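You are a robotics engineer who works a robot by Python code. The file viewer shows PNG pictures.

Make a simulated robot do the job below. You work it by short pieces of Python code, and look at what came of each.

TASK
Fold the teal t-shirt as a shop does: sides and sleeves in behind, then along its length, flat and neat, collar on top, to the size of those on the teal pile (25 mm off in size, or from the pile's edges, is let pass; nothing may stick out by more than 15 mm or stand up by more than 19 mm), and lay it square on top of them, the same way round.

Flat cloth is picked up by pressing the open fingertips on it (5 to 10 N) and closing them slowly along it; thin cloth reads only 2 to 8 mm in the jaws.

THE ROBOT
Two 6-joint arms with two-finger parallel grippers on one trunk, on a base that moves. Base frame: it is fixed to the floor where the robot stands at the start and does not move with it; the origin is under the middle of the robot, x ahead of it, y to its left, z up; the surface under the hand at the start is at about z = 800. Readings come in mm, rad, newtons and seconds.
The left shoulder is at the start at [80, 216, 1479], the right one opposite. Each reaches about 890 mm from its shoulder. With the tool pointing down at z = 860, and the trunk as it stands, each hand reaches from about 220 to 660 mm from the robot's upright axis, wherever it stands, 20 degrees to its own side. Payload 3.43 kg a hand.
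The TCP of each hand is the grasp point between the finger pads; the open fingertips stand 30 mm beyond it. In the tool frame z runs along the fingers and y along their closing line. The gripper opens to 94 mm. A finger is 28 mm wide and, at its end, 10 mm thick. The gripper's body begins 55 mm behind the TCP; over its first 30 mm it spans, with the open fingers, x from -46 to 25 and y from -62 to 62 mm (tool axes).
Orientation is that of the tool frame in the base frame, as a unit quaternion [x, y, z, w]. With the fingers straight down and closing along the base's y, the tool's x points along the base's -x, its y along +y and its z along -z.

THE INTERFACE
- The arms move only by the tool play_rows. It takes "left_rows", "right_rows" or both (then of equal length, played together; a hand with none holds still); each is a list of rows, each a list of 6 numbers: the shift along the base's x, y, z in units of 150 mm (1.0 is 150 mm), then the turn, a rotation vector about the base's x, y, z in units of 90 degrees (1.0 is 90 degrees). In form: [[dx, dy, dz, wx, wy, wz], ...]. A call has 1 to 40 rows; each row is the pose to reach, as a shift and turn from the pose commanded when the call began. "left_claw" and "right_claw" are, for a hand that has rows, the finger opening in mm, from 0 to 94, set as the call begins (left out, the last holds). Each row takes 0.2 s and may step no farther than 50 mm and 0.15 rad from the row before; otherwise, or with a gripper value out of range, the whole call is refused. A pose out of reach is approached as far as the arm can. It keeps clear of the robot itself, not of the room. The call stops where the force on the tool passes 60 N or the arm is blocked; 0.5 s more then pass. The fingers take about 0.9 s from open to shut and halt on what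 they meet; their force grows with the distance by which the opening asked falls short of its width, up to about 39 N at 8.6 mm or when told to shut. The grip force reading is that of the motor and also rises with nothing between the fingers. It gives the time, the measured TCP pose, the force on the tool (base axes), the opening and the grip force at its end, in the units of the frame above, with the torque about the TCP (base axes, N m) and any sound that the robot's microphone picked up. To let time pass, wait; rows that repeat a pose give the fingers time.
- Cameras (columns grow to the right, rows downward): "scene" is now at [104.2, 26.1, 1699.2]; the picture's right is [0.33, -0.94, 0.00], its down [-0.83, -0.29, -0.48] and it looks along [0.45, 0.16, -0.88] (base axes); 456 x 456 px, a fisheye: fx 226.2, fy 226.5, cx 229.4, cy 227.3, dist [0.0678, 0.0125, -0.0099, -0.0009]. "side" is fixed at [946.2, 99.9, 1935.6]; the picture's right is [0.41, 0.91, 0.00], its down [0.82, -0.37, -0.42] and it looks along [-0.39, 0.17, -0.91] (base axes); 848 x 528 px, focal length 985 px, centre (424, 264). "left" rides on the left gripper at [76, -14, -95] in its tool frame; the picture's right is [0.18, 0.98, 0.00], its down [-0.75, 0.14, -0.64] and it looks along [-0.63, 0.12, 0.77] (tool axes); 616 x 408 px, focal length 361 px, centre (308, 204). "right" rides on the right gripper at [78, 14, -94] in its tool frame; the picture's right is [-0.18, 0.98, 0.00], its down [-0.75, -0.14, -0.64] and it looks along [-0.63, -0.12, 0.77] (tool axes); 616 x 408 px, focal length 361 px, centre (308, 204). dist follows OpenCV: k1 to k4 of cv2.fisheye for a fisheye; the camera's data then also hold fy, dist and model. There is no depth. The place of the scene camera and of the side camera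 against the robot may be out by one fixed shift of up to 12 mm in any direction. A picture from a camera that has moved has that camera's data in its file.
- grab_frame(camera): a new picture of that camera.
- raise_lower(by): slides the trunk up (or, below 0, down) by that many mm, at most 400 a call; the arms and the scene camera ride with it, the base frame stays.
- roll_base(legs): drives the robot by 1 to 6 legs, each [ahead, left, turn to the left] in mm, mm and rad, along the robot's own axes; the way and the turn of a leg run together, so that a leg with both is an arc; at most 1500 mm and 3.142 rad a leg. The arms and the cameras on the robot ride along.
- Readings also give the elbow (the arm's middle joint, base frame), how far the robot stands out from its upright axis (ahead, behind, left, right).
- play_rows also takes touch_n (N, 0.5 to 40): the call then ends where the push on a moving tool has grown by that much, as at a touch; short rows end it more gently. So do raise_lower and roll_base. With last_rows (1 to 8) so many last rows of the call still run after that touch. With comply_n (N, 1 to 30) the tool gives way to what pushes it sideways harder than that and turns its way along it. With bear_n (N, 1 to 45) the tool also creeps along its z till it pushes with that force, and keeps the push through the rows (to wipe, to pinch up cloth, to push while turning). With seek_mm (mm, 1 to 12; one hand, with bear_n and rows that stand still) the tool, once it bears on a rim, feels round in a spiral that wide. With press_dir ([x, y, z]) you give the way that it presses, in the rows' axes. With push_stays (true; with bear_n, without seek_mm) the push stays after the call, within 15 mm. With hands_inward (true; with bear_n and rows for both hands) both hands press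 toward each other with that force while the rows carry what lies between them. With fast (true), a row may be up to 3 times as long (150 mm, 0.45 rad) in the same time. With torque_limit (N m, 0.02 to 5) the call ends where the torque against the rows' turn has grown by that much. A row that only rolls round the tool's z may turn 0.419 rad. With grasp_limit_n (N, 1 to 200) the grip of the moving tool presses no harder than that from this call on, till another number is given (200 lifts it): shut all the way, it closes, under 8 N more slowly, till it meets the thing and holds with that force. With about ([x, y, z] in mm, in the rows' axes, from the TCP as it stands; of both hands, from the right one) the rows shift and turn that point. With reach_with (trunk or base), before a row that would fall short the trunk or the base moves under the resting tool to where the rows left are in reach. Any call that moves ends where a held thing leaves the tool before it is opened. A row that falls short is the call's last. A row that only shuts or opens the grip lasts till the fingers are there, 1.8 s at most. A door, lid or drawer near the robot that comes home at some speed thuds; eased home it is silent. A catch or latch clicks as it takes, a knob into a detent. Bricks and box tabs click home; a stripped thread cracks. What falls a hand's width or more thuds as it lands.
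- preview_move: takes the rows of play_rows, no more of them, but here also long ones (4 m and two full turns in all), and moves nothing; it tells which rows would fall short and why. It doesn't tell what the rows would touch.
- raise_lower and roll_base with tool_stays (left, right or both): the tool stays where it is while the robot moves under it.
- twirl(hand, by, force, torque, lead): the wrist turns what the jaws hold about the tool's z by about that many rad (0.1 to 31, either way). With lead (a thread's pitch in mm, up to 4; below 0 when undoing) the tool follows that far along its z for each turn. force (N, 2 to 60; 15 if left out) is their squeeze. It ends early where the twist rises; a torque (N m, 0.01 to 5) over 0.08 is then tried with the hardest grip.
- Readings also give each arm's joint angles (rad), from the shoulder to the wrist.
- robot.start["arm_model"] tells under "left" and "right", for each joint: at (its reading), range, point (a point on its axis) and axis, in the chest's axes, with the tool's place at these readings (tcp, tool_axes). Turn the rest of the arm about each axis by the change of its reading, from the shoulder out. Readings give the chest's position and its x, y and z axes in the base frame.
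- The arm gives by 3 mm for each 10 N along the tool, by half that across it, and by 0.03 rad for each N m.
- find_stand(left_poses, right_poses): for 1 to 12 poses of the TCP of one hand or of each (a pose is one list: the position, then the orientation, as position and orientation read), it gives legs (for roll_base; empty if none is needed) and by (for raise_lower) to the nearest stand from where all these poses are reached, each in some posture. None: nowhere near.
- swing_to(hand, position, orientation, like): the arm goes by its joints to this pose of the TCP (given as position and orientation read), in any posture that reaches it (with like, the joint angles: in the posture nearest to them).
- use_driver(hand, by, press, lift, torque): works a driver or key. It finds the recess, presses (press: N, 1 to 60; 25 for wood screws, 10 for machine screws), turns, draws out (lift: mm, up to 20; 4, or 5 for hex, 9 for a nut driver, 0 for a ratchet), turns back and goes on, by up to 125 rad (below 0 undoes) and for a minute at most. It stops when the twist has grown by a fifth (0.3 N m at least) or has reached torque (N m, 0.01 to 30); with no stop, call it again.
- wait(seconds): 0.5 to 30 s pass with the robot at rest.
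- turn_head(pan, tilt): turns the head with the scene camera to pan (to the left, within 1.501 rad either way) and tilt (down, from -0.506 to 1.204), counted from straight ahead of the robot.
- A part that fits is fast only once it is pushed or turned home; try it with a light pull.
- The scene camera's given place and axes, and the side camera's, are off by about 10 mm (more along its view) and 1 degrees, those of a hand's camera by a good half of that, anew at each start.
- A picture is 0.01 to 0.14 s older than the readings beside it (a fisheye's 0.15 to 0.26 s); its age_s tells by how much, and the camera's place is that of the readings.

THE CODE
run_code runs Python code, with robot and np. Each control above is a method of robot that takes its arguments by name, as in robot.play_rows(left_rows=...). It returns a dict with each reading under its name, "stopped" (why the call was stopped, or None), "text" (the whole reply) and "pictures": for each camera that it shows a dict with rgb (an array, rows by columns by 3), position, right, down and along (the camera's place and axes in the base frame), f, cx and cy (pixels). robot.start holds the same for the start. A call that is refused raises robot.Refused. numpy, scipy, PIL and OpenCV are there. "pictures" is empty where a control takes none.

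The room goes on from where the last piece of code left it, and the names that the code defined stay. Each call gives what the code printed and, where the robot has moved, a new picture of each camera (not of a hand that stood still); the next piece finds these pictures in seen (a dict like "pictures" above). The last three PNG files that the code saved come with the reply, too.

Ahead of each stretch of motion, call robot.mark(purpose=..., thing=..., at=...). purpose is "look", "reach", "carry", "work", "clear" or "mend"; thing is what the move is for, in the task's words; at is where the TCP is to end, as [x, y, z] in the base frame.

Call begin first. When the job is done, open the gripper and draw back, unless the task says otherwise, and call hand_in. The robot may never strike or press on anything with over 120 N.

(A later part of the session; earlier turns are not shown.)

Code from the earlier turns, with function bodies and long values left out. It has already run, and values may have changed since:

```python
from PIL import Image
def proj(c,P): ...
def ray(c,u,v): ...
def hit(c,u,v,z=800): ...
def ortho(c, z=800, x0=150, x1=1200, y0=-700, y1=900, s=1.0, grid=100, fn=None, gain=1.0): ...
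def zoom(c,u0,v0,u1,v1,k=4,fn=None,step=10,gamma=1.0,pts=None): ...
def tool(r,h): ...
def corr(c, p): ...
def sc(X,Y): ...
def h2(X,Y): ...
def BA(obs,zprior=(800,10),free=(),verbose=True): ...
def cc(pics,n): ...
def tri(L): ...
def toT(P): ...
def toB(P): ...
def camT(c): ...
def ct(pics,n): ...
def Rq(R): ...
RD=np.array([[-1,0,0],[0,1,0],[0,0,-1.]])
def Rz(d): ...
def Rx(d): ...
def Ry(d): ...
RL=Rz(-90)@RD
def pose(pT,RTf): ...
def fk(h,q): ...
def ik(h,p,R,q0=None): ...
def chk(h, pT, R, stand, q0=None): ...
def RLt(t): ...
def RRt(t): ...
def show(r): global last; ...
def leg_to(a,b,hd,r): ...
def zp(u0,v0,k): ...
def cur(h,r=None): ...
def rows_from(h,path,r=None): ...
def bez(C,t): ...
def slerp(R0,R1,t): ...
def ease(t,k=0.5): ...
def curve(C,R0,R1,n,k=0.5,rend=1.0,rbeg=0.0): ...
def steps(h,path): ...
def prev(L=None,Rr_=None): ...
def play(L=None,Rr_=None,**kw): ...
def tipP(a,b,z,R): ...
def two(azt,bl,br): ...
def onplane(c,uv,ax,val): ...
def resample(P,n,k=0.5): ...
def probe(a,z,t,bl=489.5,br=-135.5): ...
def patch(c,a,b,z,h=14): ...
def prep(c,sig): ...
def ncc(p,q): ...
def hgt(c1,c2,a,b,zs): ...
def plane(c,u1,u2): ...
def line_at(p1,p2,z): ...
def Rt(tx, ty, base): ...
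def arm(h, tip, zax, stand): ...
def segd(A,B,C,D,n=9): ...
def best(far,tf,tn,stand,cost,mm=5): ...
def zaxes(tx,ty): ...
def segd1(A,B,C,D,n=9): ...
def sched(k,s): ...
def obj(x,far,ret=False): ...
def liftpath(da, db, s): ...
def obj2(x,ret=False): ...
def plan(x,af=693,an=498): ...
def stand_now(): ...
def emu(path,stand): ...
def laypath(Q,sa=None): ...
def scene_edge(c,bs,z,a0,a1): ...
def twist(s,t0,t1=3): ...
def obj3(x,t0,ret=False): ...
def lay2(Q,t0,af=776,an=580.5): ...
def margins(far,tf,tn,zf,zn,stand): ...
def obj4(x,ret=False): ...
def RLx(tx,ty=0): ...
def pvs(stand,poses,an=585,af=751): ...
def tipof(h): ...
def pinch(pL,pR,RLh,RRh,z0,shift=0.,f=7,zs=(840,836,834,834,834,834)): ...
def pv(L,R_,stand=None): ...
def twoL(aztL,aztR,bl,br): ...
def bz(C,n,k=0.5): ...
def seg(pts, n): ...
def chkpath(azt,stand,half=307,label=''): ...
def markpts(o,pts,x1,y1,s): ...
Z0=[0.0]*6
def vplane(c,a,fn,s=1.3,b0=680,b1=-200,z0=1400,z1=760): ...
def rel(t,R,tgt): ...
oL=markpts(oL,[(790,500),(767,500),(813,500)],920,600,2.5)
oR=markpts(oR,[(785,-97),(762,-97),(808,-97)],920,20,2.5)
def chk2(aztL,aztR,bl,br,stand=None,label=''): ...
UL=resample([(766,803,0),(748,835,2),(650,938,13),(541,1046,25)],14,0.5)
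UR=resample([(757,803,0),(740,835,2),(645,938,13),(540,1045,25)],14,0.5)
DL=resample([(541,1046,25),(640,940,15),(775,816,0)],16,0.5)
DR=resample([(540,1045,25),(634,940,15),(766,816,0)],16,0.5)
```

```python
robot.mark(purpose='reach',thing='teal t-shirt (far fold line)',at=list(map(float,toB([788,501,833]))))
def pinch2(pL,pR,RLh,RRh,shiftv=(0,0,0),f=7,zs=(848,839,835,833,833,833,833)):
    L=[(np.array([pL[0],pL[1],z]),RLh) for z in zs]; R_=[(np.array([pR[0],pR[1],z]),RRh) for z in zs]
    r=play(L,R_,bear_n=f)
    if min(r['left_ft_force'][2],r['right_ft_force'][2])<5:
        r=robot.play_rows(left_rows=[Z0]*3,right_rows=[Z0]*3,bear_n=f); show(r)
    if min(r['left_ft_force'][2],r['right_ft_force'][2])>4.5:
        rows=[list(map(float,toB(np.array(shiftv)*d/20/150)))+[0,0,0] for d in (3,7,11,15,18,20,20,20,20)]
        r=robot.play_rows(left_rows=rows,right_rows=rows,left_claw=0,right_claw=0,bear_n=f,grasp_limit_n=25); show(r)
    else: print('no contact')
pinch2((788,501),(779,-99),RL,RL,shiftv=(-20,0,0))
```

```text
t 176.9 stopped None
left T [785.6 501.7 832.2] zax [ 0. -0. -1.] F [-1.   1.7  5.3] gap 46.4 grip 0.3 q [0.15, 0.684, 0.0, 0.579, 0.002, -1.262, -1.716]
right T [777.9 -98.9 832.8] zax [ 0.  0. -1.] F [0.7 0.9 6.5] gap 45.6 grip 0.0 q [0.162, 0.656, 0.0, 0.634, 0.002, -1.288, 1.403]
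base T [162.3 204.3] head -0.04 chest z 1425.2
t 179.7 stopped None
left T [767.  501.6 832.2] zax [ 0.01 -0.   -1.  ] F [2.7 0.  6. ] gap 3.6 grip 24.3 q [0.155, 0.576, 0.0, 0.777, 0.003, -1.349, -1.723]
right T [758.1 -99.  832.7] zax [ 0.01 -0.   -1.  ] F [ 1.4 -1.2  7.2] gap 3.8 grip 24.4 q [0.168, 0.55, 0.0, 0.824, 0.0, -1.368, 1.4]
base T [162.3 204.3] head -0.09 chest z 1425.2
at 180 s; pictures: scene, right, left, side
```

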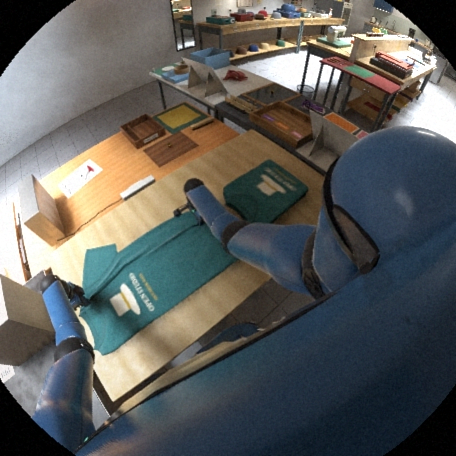

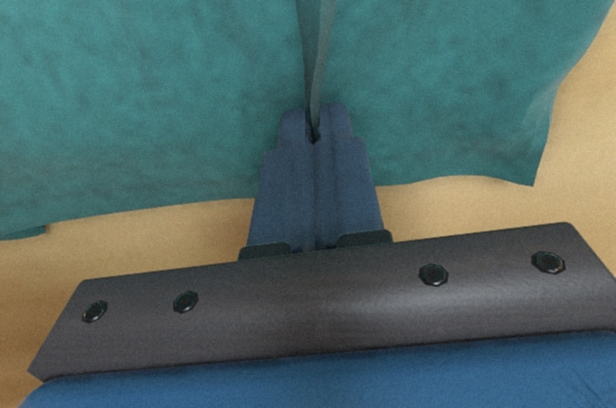

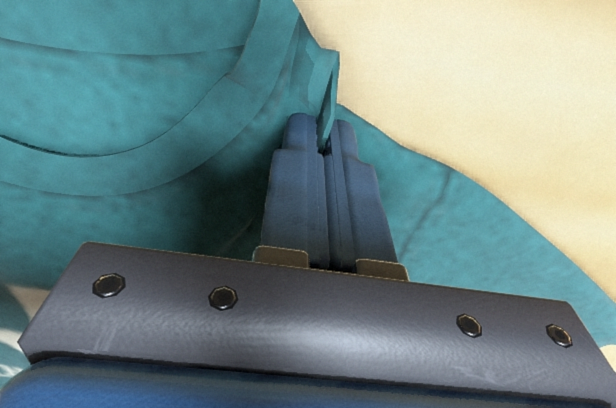

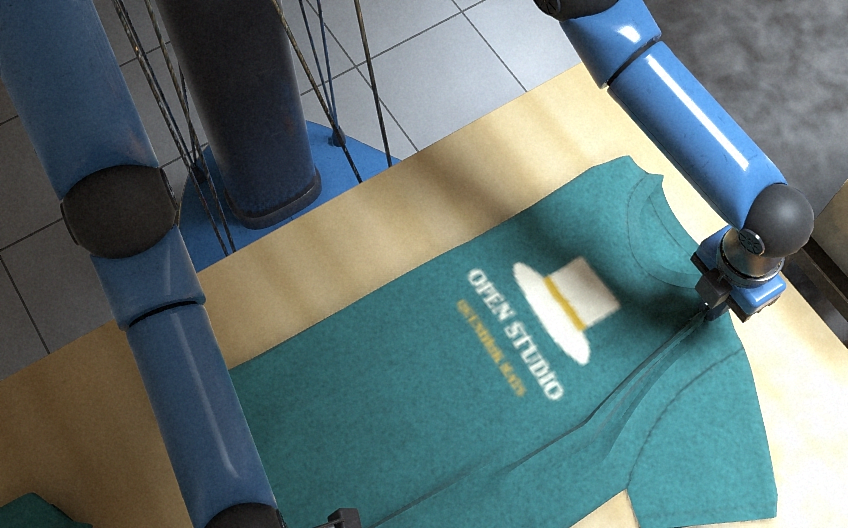

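```python
UL=resample([(767,802,0),(750,835,2),(650,938,13),(541,1046,25)],14,0.5)
UR=resample([(758,803,0),(742,835,2),(645,938,13),(540,1045,25)],14,0.5)
LL=[tipP(a,501.5+3*min(1,(i+1)/5),z,RLt(t)) for i,(a,z,t) in enumerate(UL)]
LR=[tipP(a,-99-3.5*min(1,(i+1)/5),z,RLt(t)) for i,(a,z,t) in enumerate(UR)]
print(steps('left',LL),steps('right',LR))
r=pv(LL,LR)
if 'every row' in r['text']:
    robot.mark(purpose='work',thing='teal t-shirt (fold the far side behind)',at=list(map(float,toB(LL[-1][0]))))
    r=play(LL,LR,left_claw=0,right_claw=0,grasp_limit_n=200)
```

```text
[30.382  0.04 ] [29.746  0.04 ]
every row is in reach
t 183.0 stopped None
left T [ 527.8  504.  1069.9] zax [ 0.42  0.01 -0.91] F [-0.3  0.6 -1.8] gap 3.4 grip 38.9 q [0.389, -0.211, 0.0, 2.548, 0.162, -1.925, -1.866]
right T [ 526.8 -102.1 1068.3] zax [ 0.42  0.   -0.91] F [ 0.1 -0.2 -1. ] gap 3.6 grip 24.2 q [0.435, -0.197, 0.0, 2.527, 0.194, -1.93, 1.241]
base T [162.3 204.3] head -0.09 chest z 1425.2
at 183 s; pictures: scene, right, left, side
```

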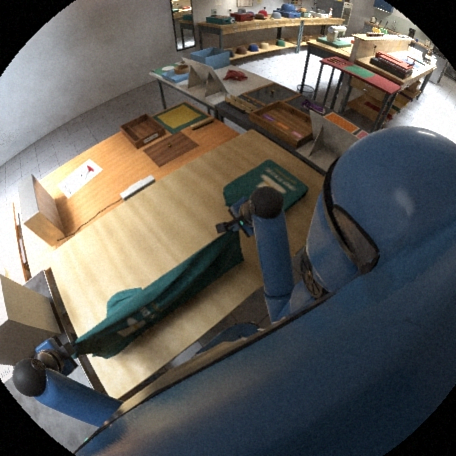

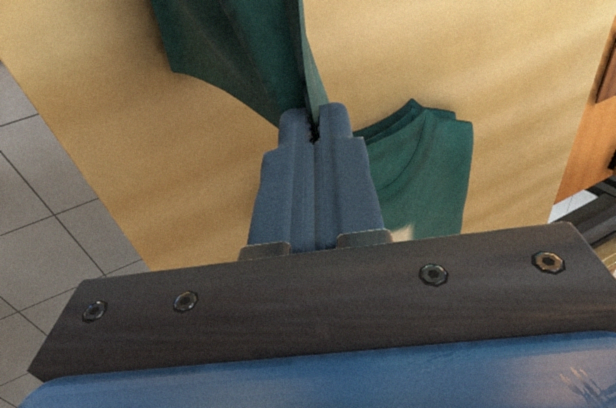

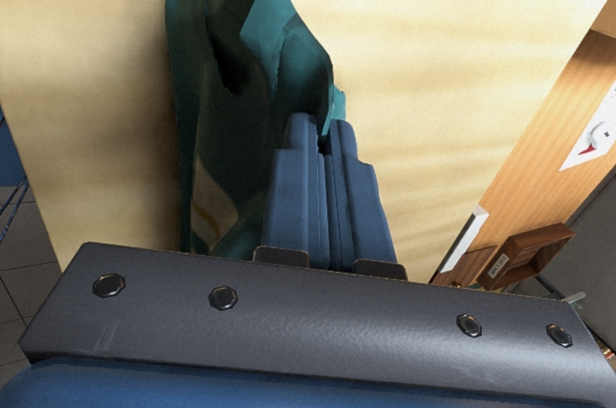

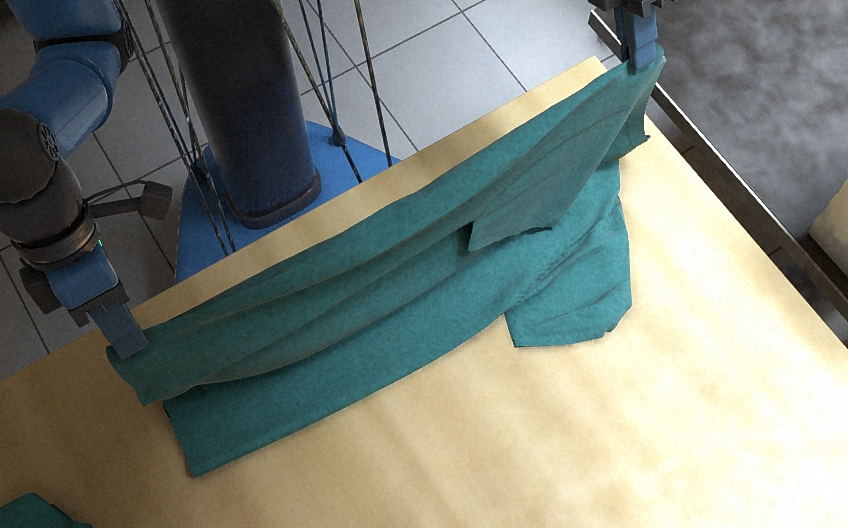

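```python
g=robot.grab_frame(camera='side'); S=g['pictures']
im=Image.fromarray(S['side']['rgb']).crop((400,20,720,380)).resize((1120,1260),Image.LANCZOS); im.save('o1.png')
o=ortho(ct(S,'side'),z=803,x0=450,x1=850,y0=-200,y1=650,s=1.7,grid=50,fn='o2.png')
im=Image.fromarray(seen['left']['rgb']).crop((120,0,420,280)).resize((1200,1120),Image.LANCZOS); Image.fromarray((255*(np.array(im)/255.)**0.6).astype(np.uint8)).save('o3.png')
```

```text
at 185 s; pictures: o1.png, o2.png, o3.png
```

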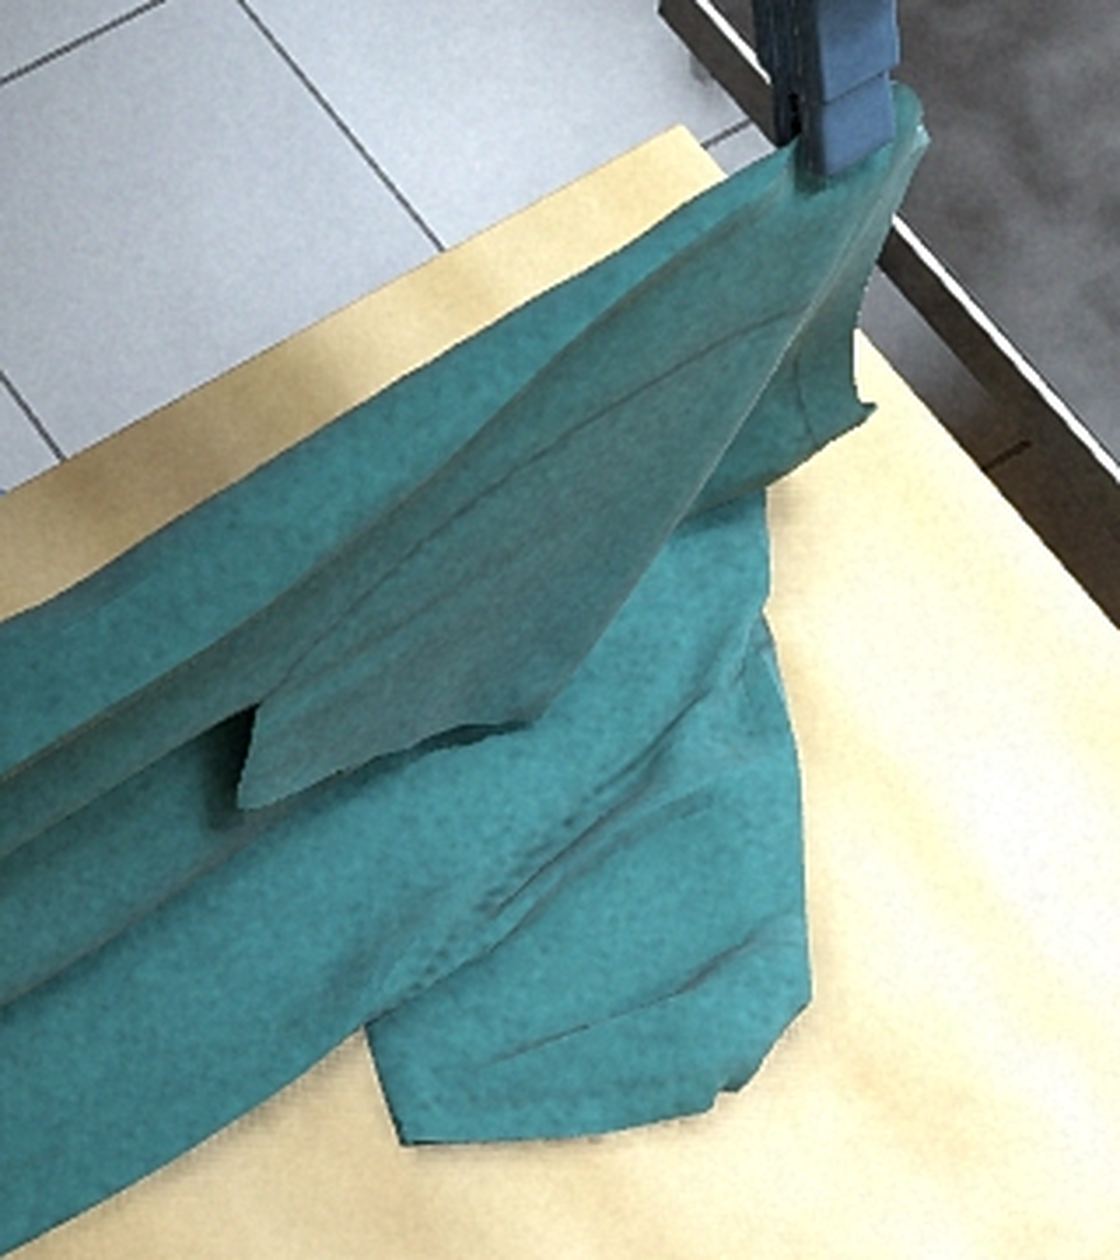

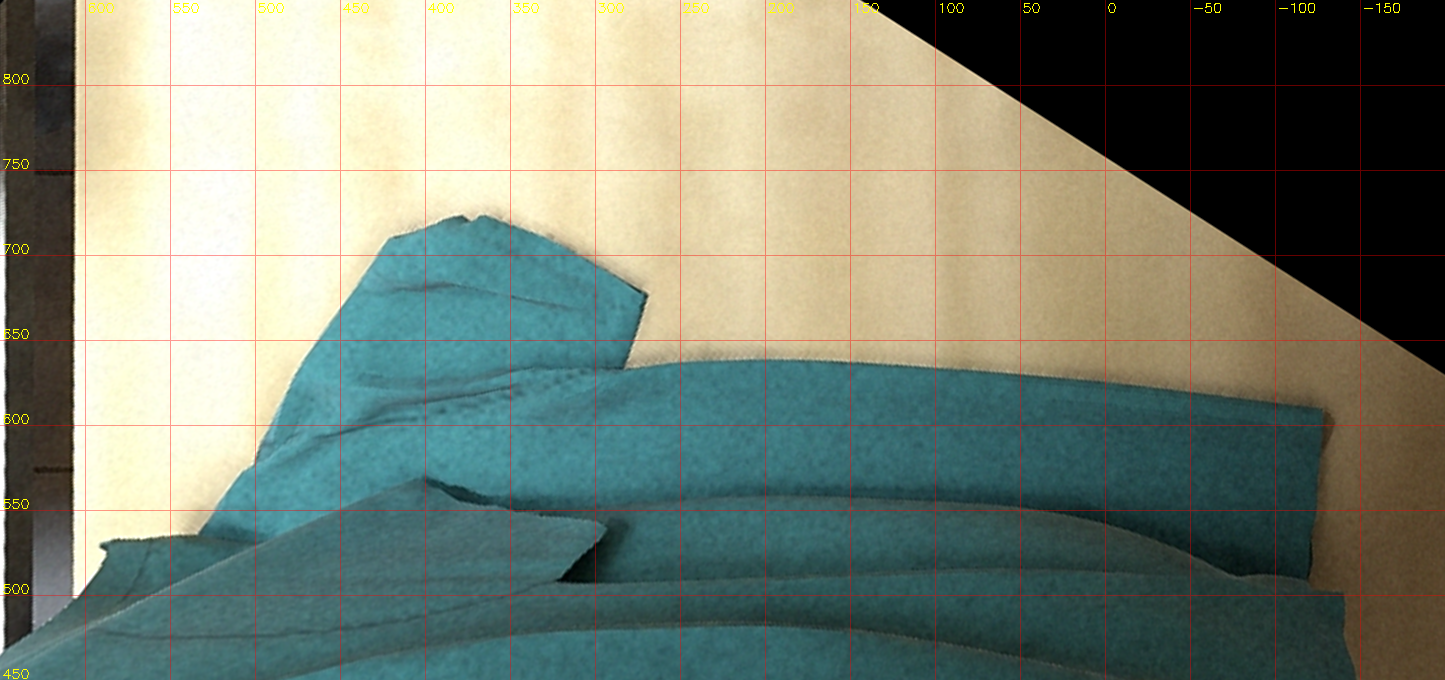

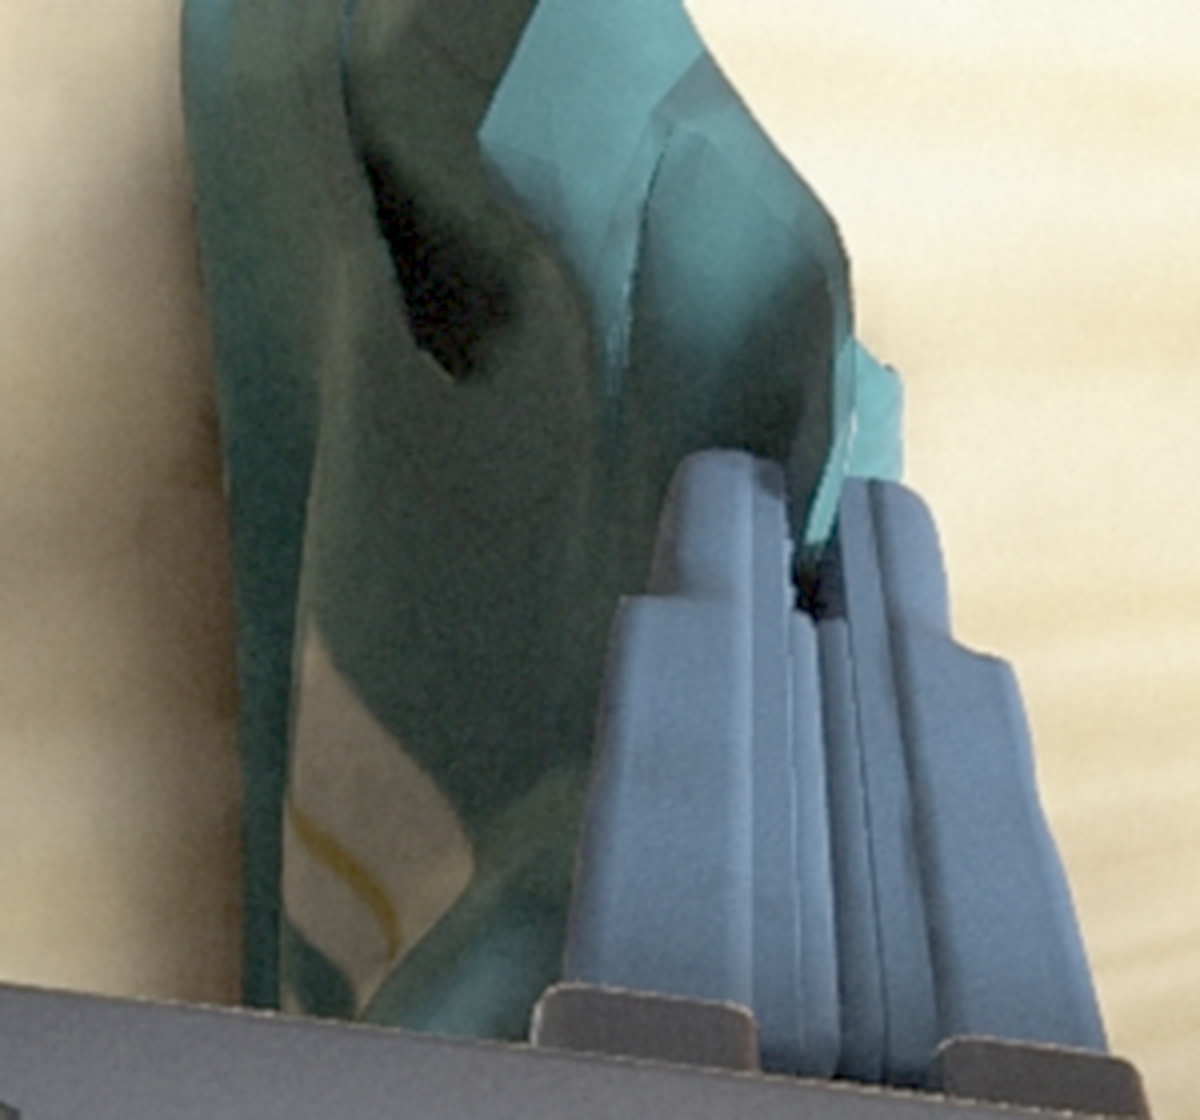

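```python
tl,tr=tipof('left'),tipof('right'); print(tl,tr)
DL=resample([(tl[0],tl[2],25),(562,1028,23),(640,944,15),(777,816,-1)],17,0.5)
DR=resample([(tr[0],tr[2],25),(560,1026,23),(635,943,15),(768,816,-1)],17,0.5)
LL=[tipP(a,504.5,z,RLt(t)) for a,z,t in DL]
LR=[tipP(a,-102.5,z,RLt(t)) for a,z,t in DR]
print(steps('left',LL),steps('right',LR))
r=pv(LL,LR)
if 'every row' in r['text']:
    robot.mark(purpose='work',thing='teal t-shirt (fold the far side behind)',at=list(map(float,toB(LL[-1][0]))))
    r=play(LL,LR)
```

```text
[ 540.293  504.113 1042.638] [ 539.331 -102.053 1041.035]
[24.741  0.036] [24.218  0.036]
every row is in reach
t 189.2 stopped None
left T [778.2 504.5 845.6] zax [-0.01 -0.   -1.  ] F [0.5 2.1 1.2] gap 3.3 grip 39.1 q [0.157, 0.621, 0.0, 0.744, 0.002, -1.377, -1.724]
right T [ 768.4 -102.6  845.9] zax [-0.01  0.   -1.  ] F [1.7 0.1 0. ] gap 3.6 grip 24.3 q [0.171, 0.59, 0.0, 0.799, 0.0, -1.401, 1.389]
base T [162.3 204.3] head -0.09 chest z 1425.2
at 189 s; pictures: scene, right, left, side
```

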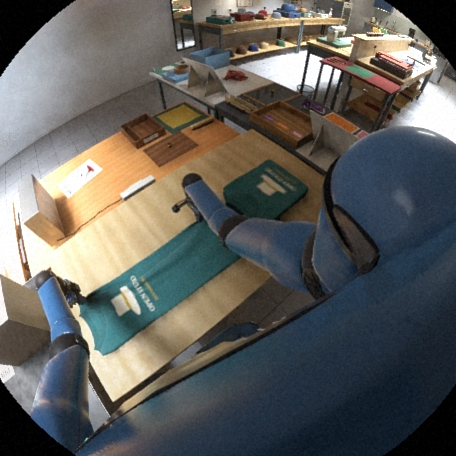

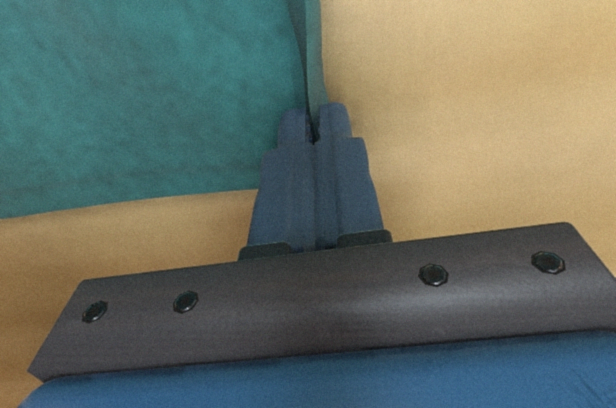

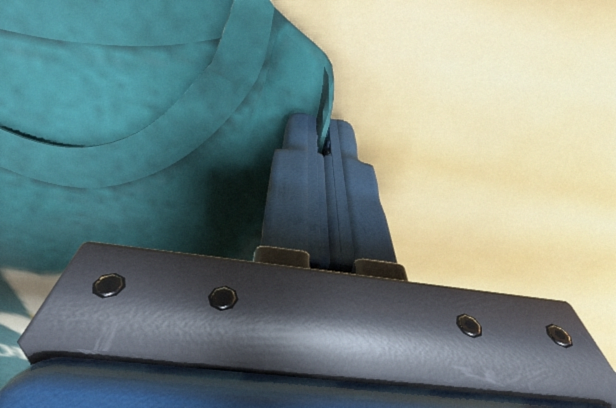

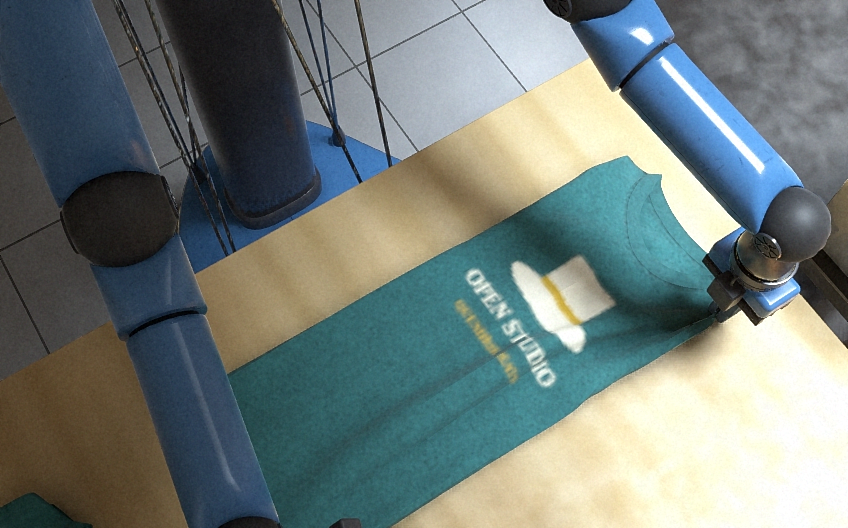

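```python
o=ortho(ct(seen,'side'),z=806,x0=470,x1=850,y0=-200,y1=650,s=1.7,grid=50,fn='o1.png')
o=ortho(ct(seen,'scene'),z=806,x0=470,x1=850,y0=-200,y1=650,s=1.7,grid=50,fn='o2.png',gain=1.2)
```

```text
at 189 s; pictures: o1.png, o2.png
```

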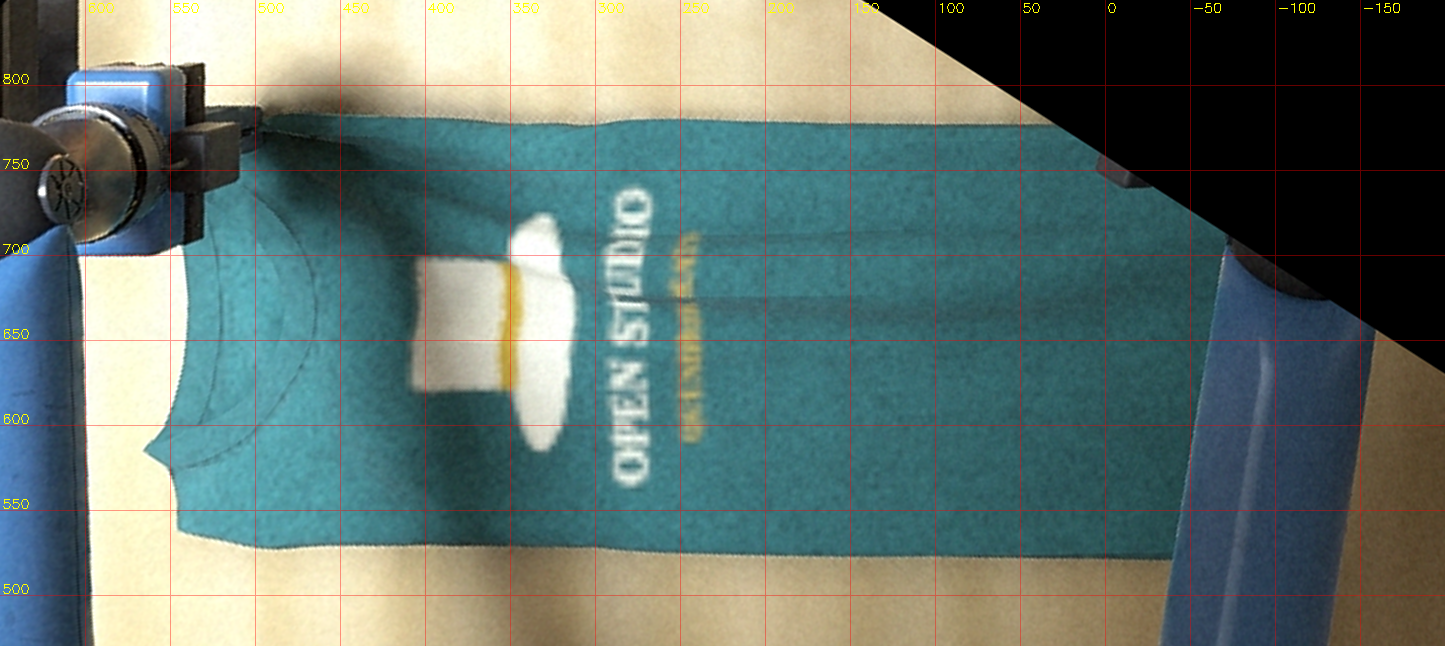

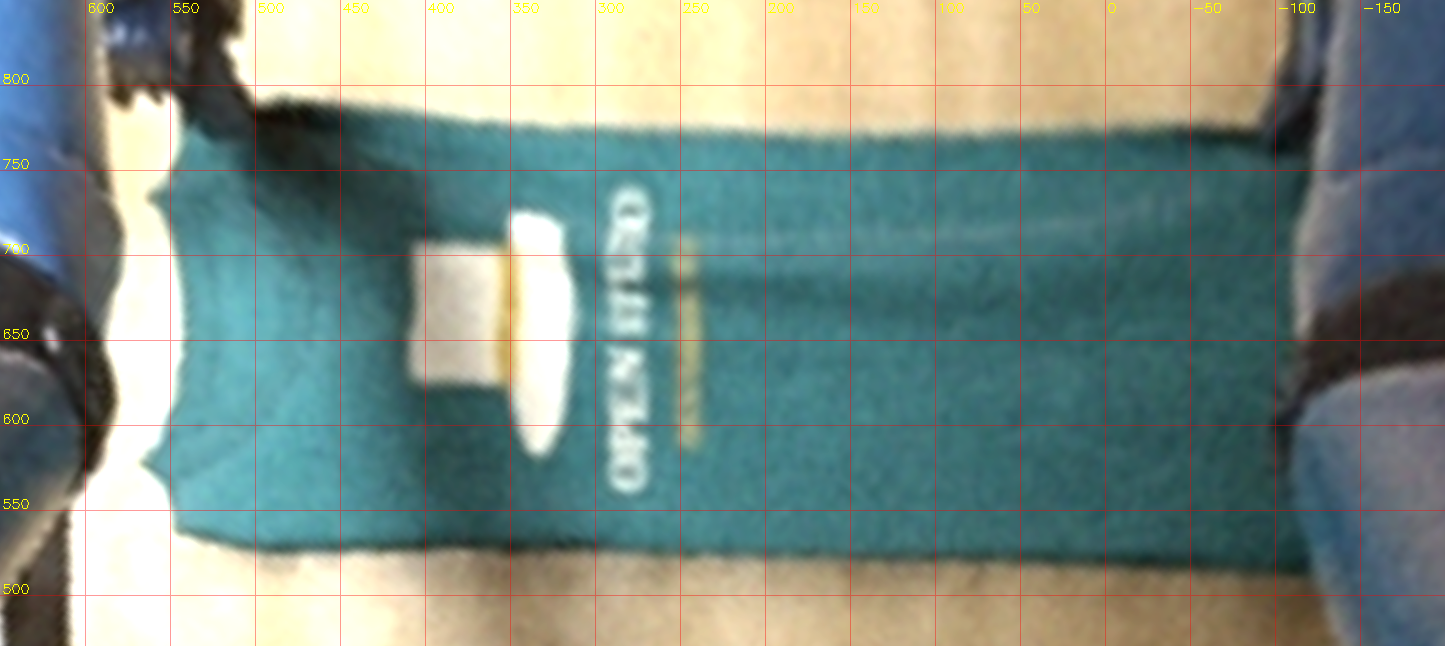

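```python
robot.mark(purpose='work',thing='teal t-shirt (draw the far fold taut)',at=list(map(float,toB([791,506,846]))))
LL=[tipP(778+d,504.5+d/9,816+dz,RLt(-1)) for d,dz in [(4,1),(9,1),(13,0)]]
LR=[tipP(768.4+d*1.1,-102.6-d/9,816+dz,RLt(-1)) for d,dz in [(4,1),(9,1),(13,0)]]
r=pv(LL,LR)
if 'every row' in r['text']: r=play(LL,LR)
```

```text
every row is in reach
t 190.2 stopped None
left T [791.4 506.1 845.9] zax [-0.02  0.   -1.  ] F [0.5 0.5 0.4] gap 3.3 grip 39.0 q [0.155, 0.707, 0.0, 0.585, -0.003, -1.309, -1.719]
right T [ 782.1 -104.2  845.9] zax [-0.02 -0.   -1.  ] F [0.7 0.4 0. ] gap 3.6 grip 24.1 q [0.168, 0.672, 0.0, 0.653, -0.007, -1.34, 1.403]
base T [162.3 204.3] head -0.09 chest z 1425.1
at 190 s; pictures: scene, right, left, side
```

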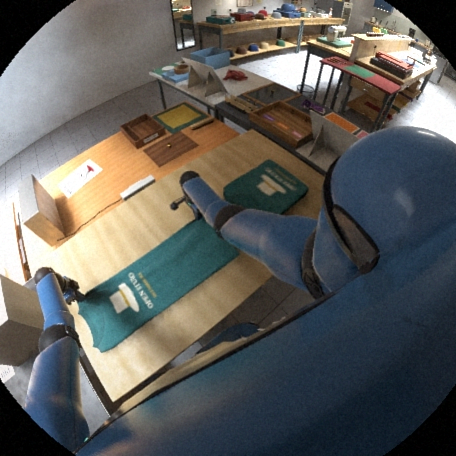

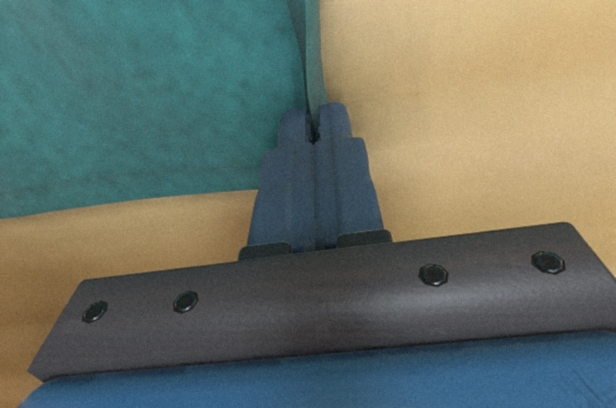

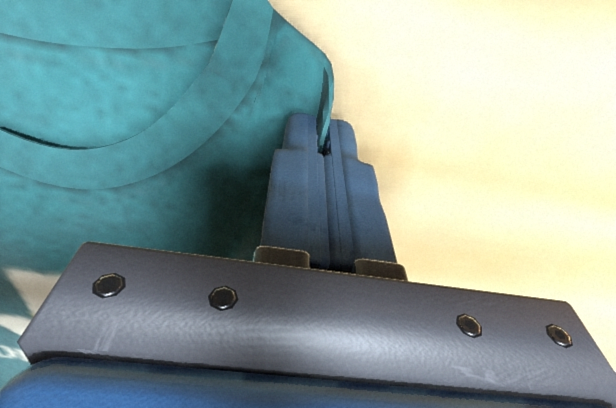

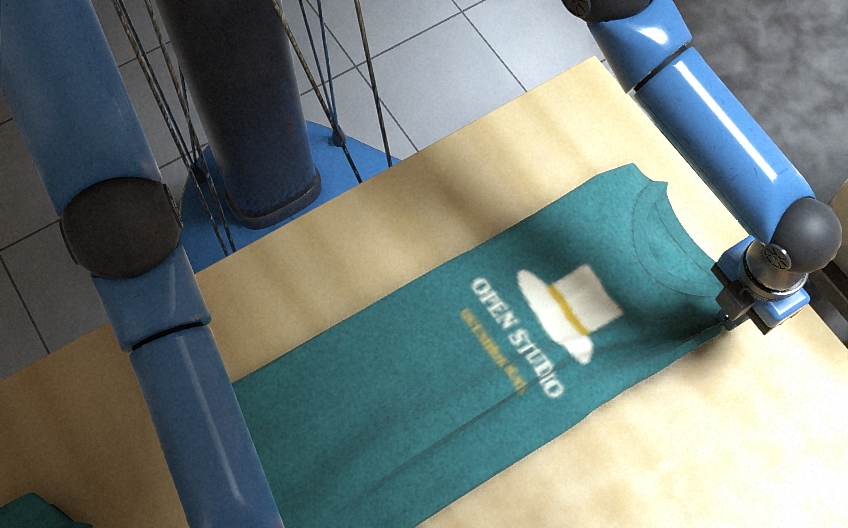

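```python
o=ortho(ct(seen,'side'),z=806,x0=470,x1=850,y0=-200,y1=650,s=1.7,grid=50,fn='o1.png')
o=ortho(ct(seen,'scene'),z=806,x0=470,x1=850,y0=-200,y1=650,s=1.7,grid=50,fn='o2.png',gain=1.2)
```

```text
at 190 s; pictures: o1.png, o2.png
```

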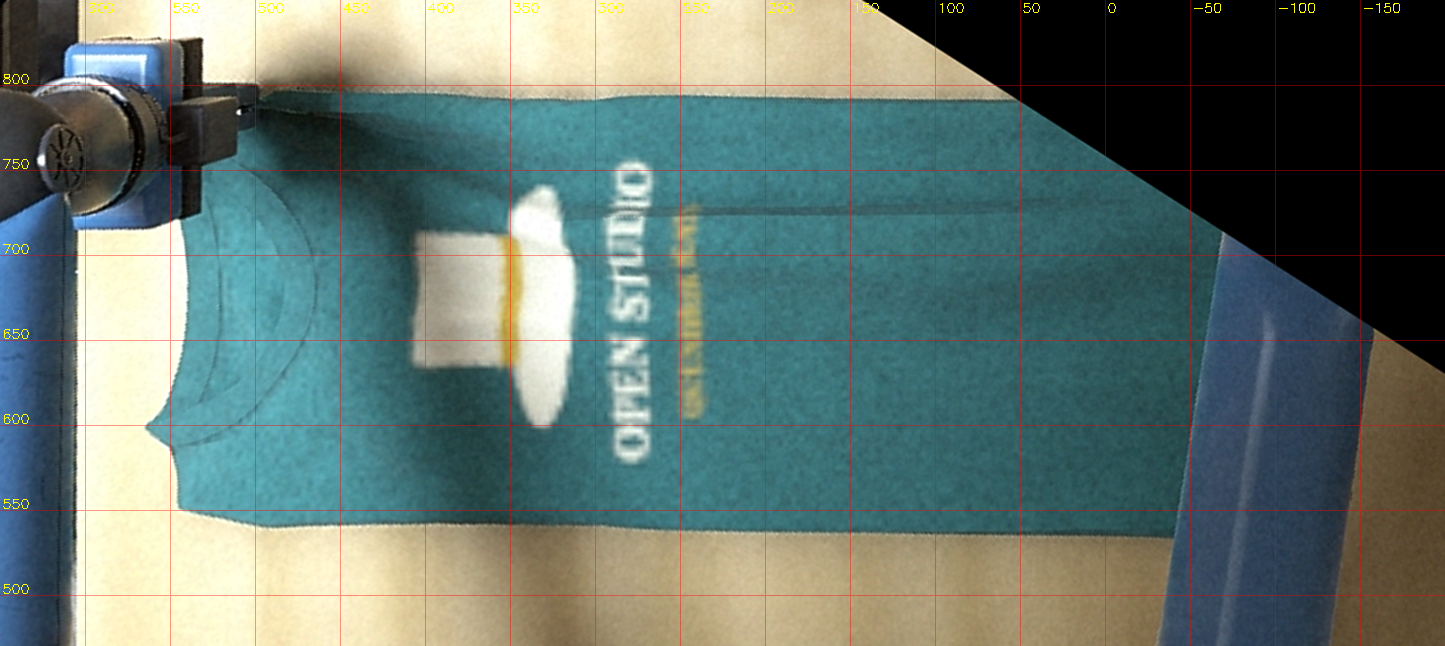

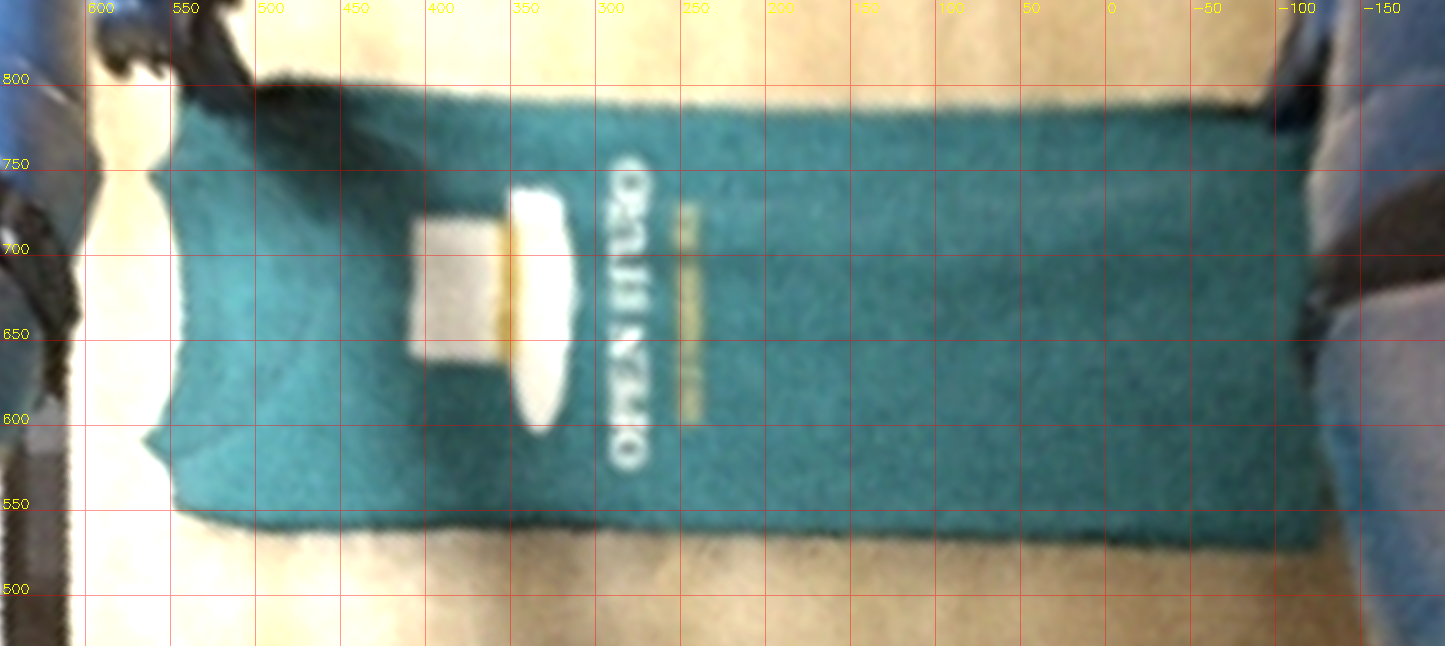

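```python
rb=np.arange(-100,420,10.)
def rng(stand,af,an,z,zf=(0,0,-1),zn=(0,0,-1),mm=8):
    N=len(rb); tf=np.c_[np.full(N,af),rb,np.full(N,z)]; tn=np.c_[np.full(N,an),rb,np.full(N,z)]
    mf,mn,d=margins('right',tf,tn,np.tile(zf,(N,1)).astype(float),np.tile(zn,(N,1)).astype(float),stand)
    ok=(mf>mm)&(mn>mm)&(d>0)
    return (rb[ok].min(),rb[ok].max(),ok.sum()) if ok.any() else None
for a in (15,50,90,130):
    for hd in (15,22,30,38,45):
        out=[]
        for ch in (1230,1280,1330,1380):
            out.append((ch,rng((a,0,ch,hd),756,580,808),rng((a,0,ch,hd),760,574,975)))
        print(a,hd,' | '.join(f"{c}: {x and (int(x[0]),int(x[1]))} / {y and (int(y[0]),int(y[1]))}" for c,x,y in out))
```

```text
15 15 1230: None / None | 1280: None / None | 1330: None / None | 1380: None / None
15 22 1230: None / None | 1280: None / None | 1330: None / None | 1380: None / None
15 30 1230: None / None | 1280: None / None | 1330: None / None | 1380: None / None
15 38 1230: None / None | 1280: None / None | 1330: None / (210, 210) | 1380: None / None
15 45 1230: None / None | 1280: None / None | 1330: None / None | 1380: None / None
50 15 1230: None / None | 1280: None / None | 1330: None / None | 1380: None / None
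50 22 1230: None / None | 1280: None / None | 1330: None / None | 1380: None / None
50 30 1230: (190, 190) / None | 1280: None / None | 1330: None / None | 1380: None / None
50 38 1230: (210, 240) / None | 1280: (210, 210) / None | 1330: None / None | 1380: None / (190, 250)
50 45 1230: (220, 270) / None | 1280: None / None | 1330: None / (270, 310) | 1380: None / (210, 290)
90 15 1230: None / None | 1280: None / None | 1330: None / None | 1380: None / None
90 22 1230: None / None | 1280: (160, 160) / None | 1330: None / None | 1380: None / None
90 30 1230: None / None | 1280: (170, 220) / None | 1330: (160, 180) / None | 1380: None / None
90 38 1230: (260, 290) / None | 1280: (180, 270) / None | 1330: (180, 230) / None | 1380: (170, 190) / None
90 45 1230: (230, 330) / None | 1280: (200, 310) / None | 1330: (200, 270) / None | 1380: None / (260, 330)
130 15 1230: None / None | 1280: None / None | 1330: (120, 130) / None | 1380: None / None
130 22 1230: None / None | 1280: None / None | 1330: (130, 180) / None | 1380: (120, 130) / None
130 30 1230: None / None | 1280: (140, 140) / None | 1330: (140, 230) / None | 1380: (140, 190) / None
130 38 1230: None / None | 1280: (160, 310) / None | 1330: (160, 280) / None | 1380: (150, 240) / None
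130 45 1230: (340, 370) / None | 1280: (180, 350) / None | 1330: (170, 320) / None | 1380: (170, 280) / None
at 190 s; pictures: none, as the robot has not moved
```

```python
rb=np.arange(-480,60,10.)
def zax(tx,ty): return Rt(tx,ty,RD)[:,2]
def rng2(stand,af,an,z,zf=(0,0,-1),zn=(0,0,-1),mm=8):
    N=len(rb); tf=np.c_[np.full(N,af),rb,np.full(N,z)]; tn=np.c_[np.full(N,an),rb,np.full(N,z)]
    mf,mn,d=margins('left',tf,tn,np.tile(zf,(N,1)).astype(float),np.tile(zn,(N,1)).astype(float),stand)
    ok=(mf>mm)&(mn>mm)&(d>0)
    return (int(rb[ok].max()),int(rb[ok].min())) if ok.any() else None
for a in (130,155):
    for hd in (-38,-45,-52,-60):
        for ch in (1280,1310,1340,1370):
            st=(a,0,ch,hd)
            print(st,'pinch',rng2(st,754,582,808),'h135',rng2(st,760,574,940,zax(-10,5),zax(0,12)),'h175',rng2(st,765,580,980,zax(-15,8),zax(0,18)),'pile',rng2(st,770,586,884),'pile tx10',rng2(st,770,586,884,zax(10,8),zax(10,12)))
```

```text
(130, 0, 1280, -38) pinch (-160, -310) h135 None h175 None pile None pile tx10 None
(130, 0, 1310, -38) pinch (-160, -290) h135 None h175 None pile None pile tx10 (-210, -310)
(130, 0, 1340, -38) pinch (-160, -270) h135 (-350, -400) h175 (-400, -430) pile (-150, -300) pile tx10 (-120, -290)
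(130, 0, 1370, -38) pinch (-160, -250) h135 (-130, -380) h175 (-160, -420) pile (-150, -290) pile tx10 (-100, -280)
(130, 0, 1280, -45) pinch (-180, -350) h135 None h175 None pile None pile tx10 (-300, -350)
(130, 0, 1310, -45) pinch (-180, -330) h135 (-400, -440) h175 (-430, -470) pile (-290, -360) pile tx10 (-260, -340)
(130, 0, 1340, -45) pinch (-180, -310) h135 (-250, -430) h175 (-270, -470) pile (-200, -340) pile tx10 (-180, -330)
(130, 0, 1370, -45) pinch (-180, -290) h135 (-170, -420) h175 (-200, -460) pile (-170, -330) pile tx10 (-120, -310)
(130, 0, 1280, -52) pinch (-220, -380) h135 (-410, -480) h175 (-430, -480) pile (-340, -400) pile tx10 (-340, -390)
(130, 0, 1310, -52) pinch (-200, -370) h135 (-340, -480) h175 (-350, -480) pile (-300, -390) pile tx10 (-300, -380)
(130, 0, 1340, -52) pinch (-200, -310) h135 (-280, -470) h175 (-300, -480) pile (-240, -380) pile tx10 (-220, -360)
(130, 0, 1370, -52) pinch None h135 (-210, -450) h175 (-240, -480) pile (-190, -360) pile tx10 (-140, -350)
(130, 0, 1280, -60) pinch (-260, -300) h135 (-420, -480) h175 (-430, -480) pile (-380, -380) pile tx10 (-380, -420)
(130, 0, 1310, -60) pinch None h135 (-380, -480) h175 (-390, -480) pile (-340, -350) pile tx10 (-340, -410)
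(130, 0, 1340, -60) pinch None h135 (-320, -480) h175 (-340, -480) pile (-280, -310) pile tx10 (-270, -400)
(130, 0, 1370, -60) pinch None h135 (-250, -480) h175 (-280, -480) pile (-220, -240) pile tx10 (-170, -370)
(155, 0, 1280, -38) pinch (-170, -340) h135 None h175 None pile None pile tx10 None
(155, 0, 1310, -38) pinch (-150, -320) h135 None h175 None pile None pile tx10 (-250, -330)
(155, 0, 1340, -38) pinch (-150, -300) h135 None h175 None pile None pile tx10 (-180, -310)
(155, 0, 1370, -38) pinch (-150, -280) h135 (-160, -410) h175 (-190, -440) pile (-140, -310) pile tx10 (-90, -300)
(155, 0, 1280, -45) pinch (-210, -370) h135 None h175 None pile None pile tx10 (-370, -370)
(155, 0, 1310, -45) pinch (-160, -360) h135 None h175 None pile None pile tx10 (-290, -360)
(155, 0, 1340, -45) pinch (-160, -340) h135 (-340, -450) h175 (-380, -480) pile (-230, -370) pile tx10 (-220, -350)
(155, 0, 1370, -45) pinch (-160, -310) h135 (-200, -440) h175 (-230, -480) pile (-150, -350) pile tx10 (-110, -330)
(155, 0, 1280, -52) pinch (-250, -410) h135 (-470, -480) h175 None pile (-400, -420) pile tx10 (-370, -410)
(155, 0, 1310, -52) pinch (-180, -390) h135 (-390, -480) h175 (-420, -480) pile (-330, -410) pile tx10 (-330, -400)
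(155, 0, 1340, -52) pinch (-180, -370) h135 (-310, -480) h175 (-330, -480) pile (-270, -400) pile tx10 (-270, -380)
(155, 0, 1370, -52) pinch (-180, -350) h135 (-240, -470) h175 (-260, -480) pile (-190, -390) pile tx10 (-130, -370)
(155, 0, 1280, -60) pinch (-290, -390) h135 (-440, -480) h175 (-450, -480) pile (-410, -440) pile tx10 (-410, -440)
(155, 0, 1310, -60) pinch (-210, -350) h135 (-400, -480) h175 (-410, -480) pile (-370, -420) pile tx10 (-370, -430)
(155, 0, 1340, -60) pinch (-210, -290) h135 (-350, -480) h175 (-370, -480) pile (-310, -390) pile tx10 (-310, -420)
(155, 0, 1370, -60) pinch None h135 (-270, -480) h175 (-300, -480) pile (-230, -360) pile tx10 (-180, -400)
at 190 s; pictures: none, as the robot has not moved
```

```python
RF=Rz(180)@RD
print(np.round(RD,2),np.round(RL,2),np.round(Rz(-90)@RD-RL,2))
S1=(158,238,1370,-45)
s0=stand_now()
def prepose(pT,R,S):   # where a pose must be now so that it arrives at pT after the base goes to S (same chest)
    H=Rz(s0[3]-S[3]); return (H@(np.array(pT,float)-np.array([S[0],S[1],0]))+np.array([s0[0],s0[1],0]),H@R)
tgL=prepose((751,18,915),RF,S1); tgR=prepose((576,18,915),RD,S1)
print(tgL[0],tgR[0])
tl,tr=tipof('left'),tipof('right')
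def rel2(t):
    return [tipP(t[0]+d,t[1],t[2]+dz,RLt(tt)) for d,dz,tt in [(0,0,-1),(0,-1,0),(5,-2,1),(12,-2,3),(18,0,4),(21,8,5),(22,25,6),(18,50,6)]]
wL=rel2(tl); wR=rel2(tr)
n=20
mL=curve([wL[-1][0],wL[-1][0]+[-15,0,30],tgL[0]+[10,0,10],tgL[0]],wL[-1][1],tgL[1],n,k=0.4)
mR=curve([wR[-1][0],wR[-1][0]+[-40,20,45],tgR[0]+[-20,-200,20],tgR[0]],wR[-1][1],tgR[1],n,k=0.4)
print(steps('left',wL+mL),steps('right',wR+mR))
r=pv(wL+mL,wR+mR)
```

```text
[[-1.  0.  0.]
 [ 0.  1.  0.]
 [ 0.  0. -1.]] [[-0.  1.  0.]
 [ 1.  0.  0.]
 [ 0.  0. -1.]] [[0. 0. 0.]
 [0. 0. 0.]
 [0. 0. 0.]]
[737.618 467.114 915.   ] [613.674 343.572 915.   ]
[25.318  0.04 ] [35.44   0.118]
every row is in reach
at 194 s; pictures: scene, side
```

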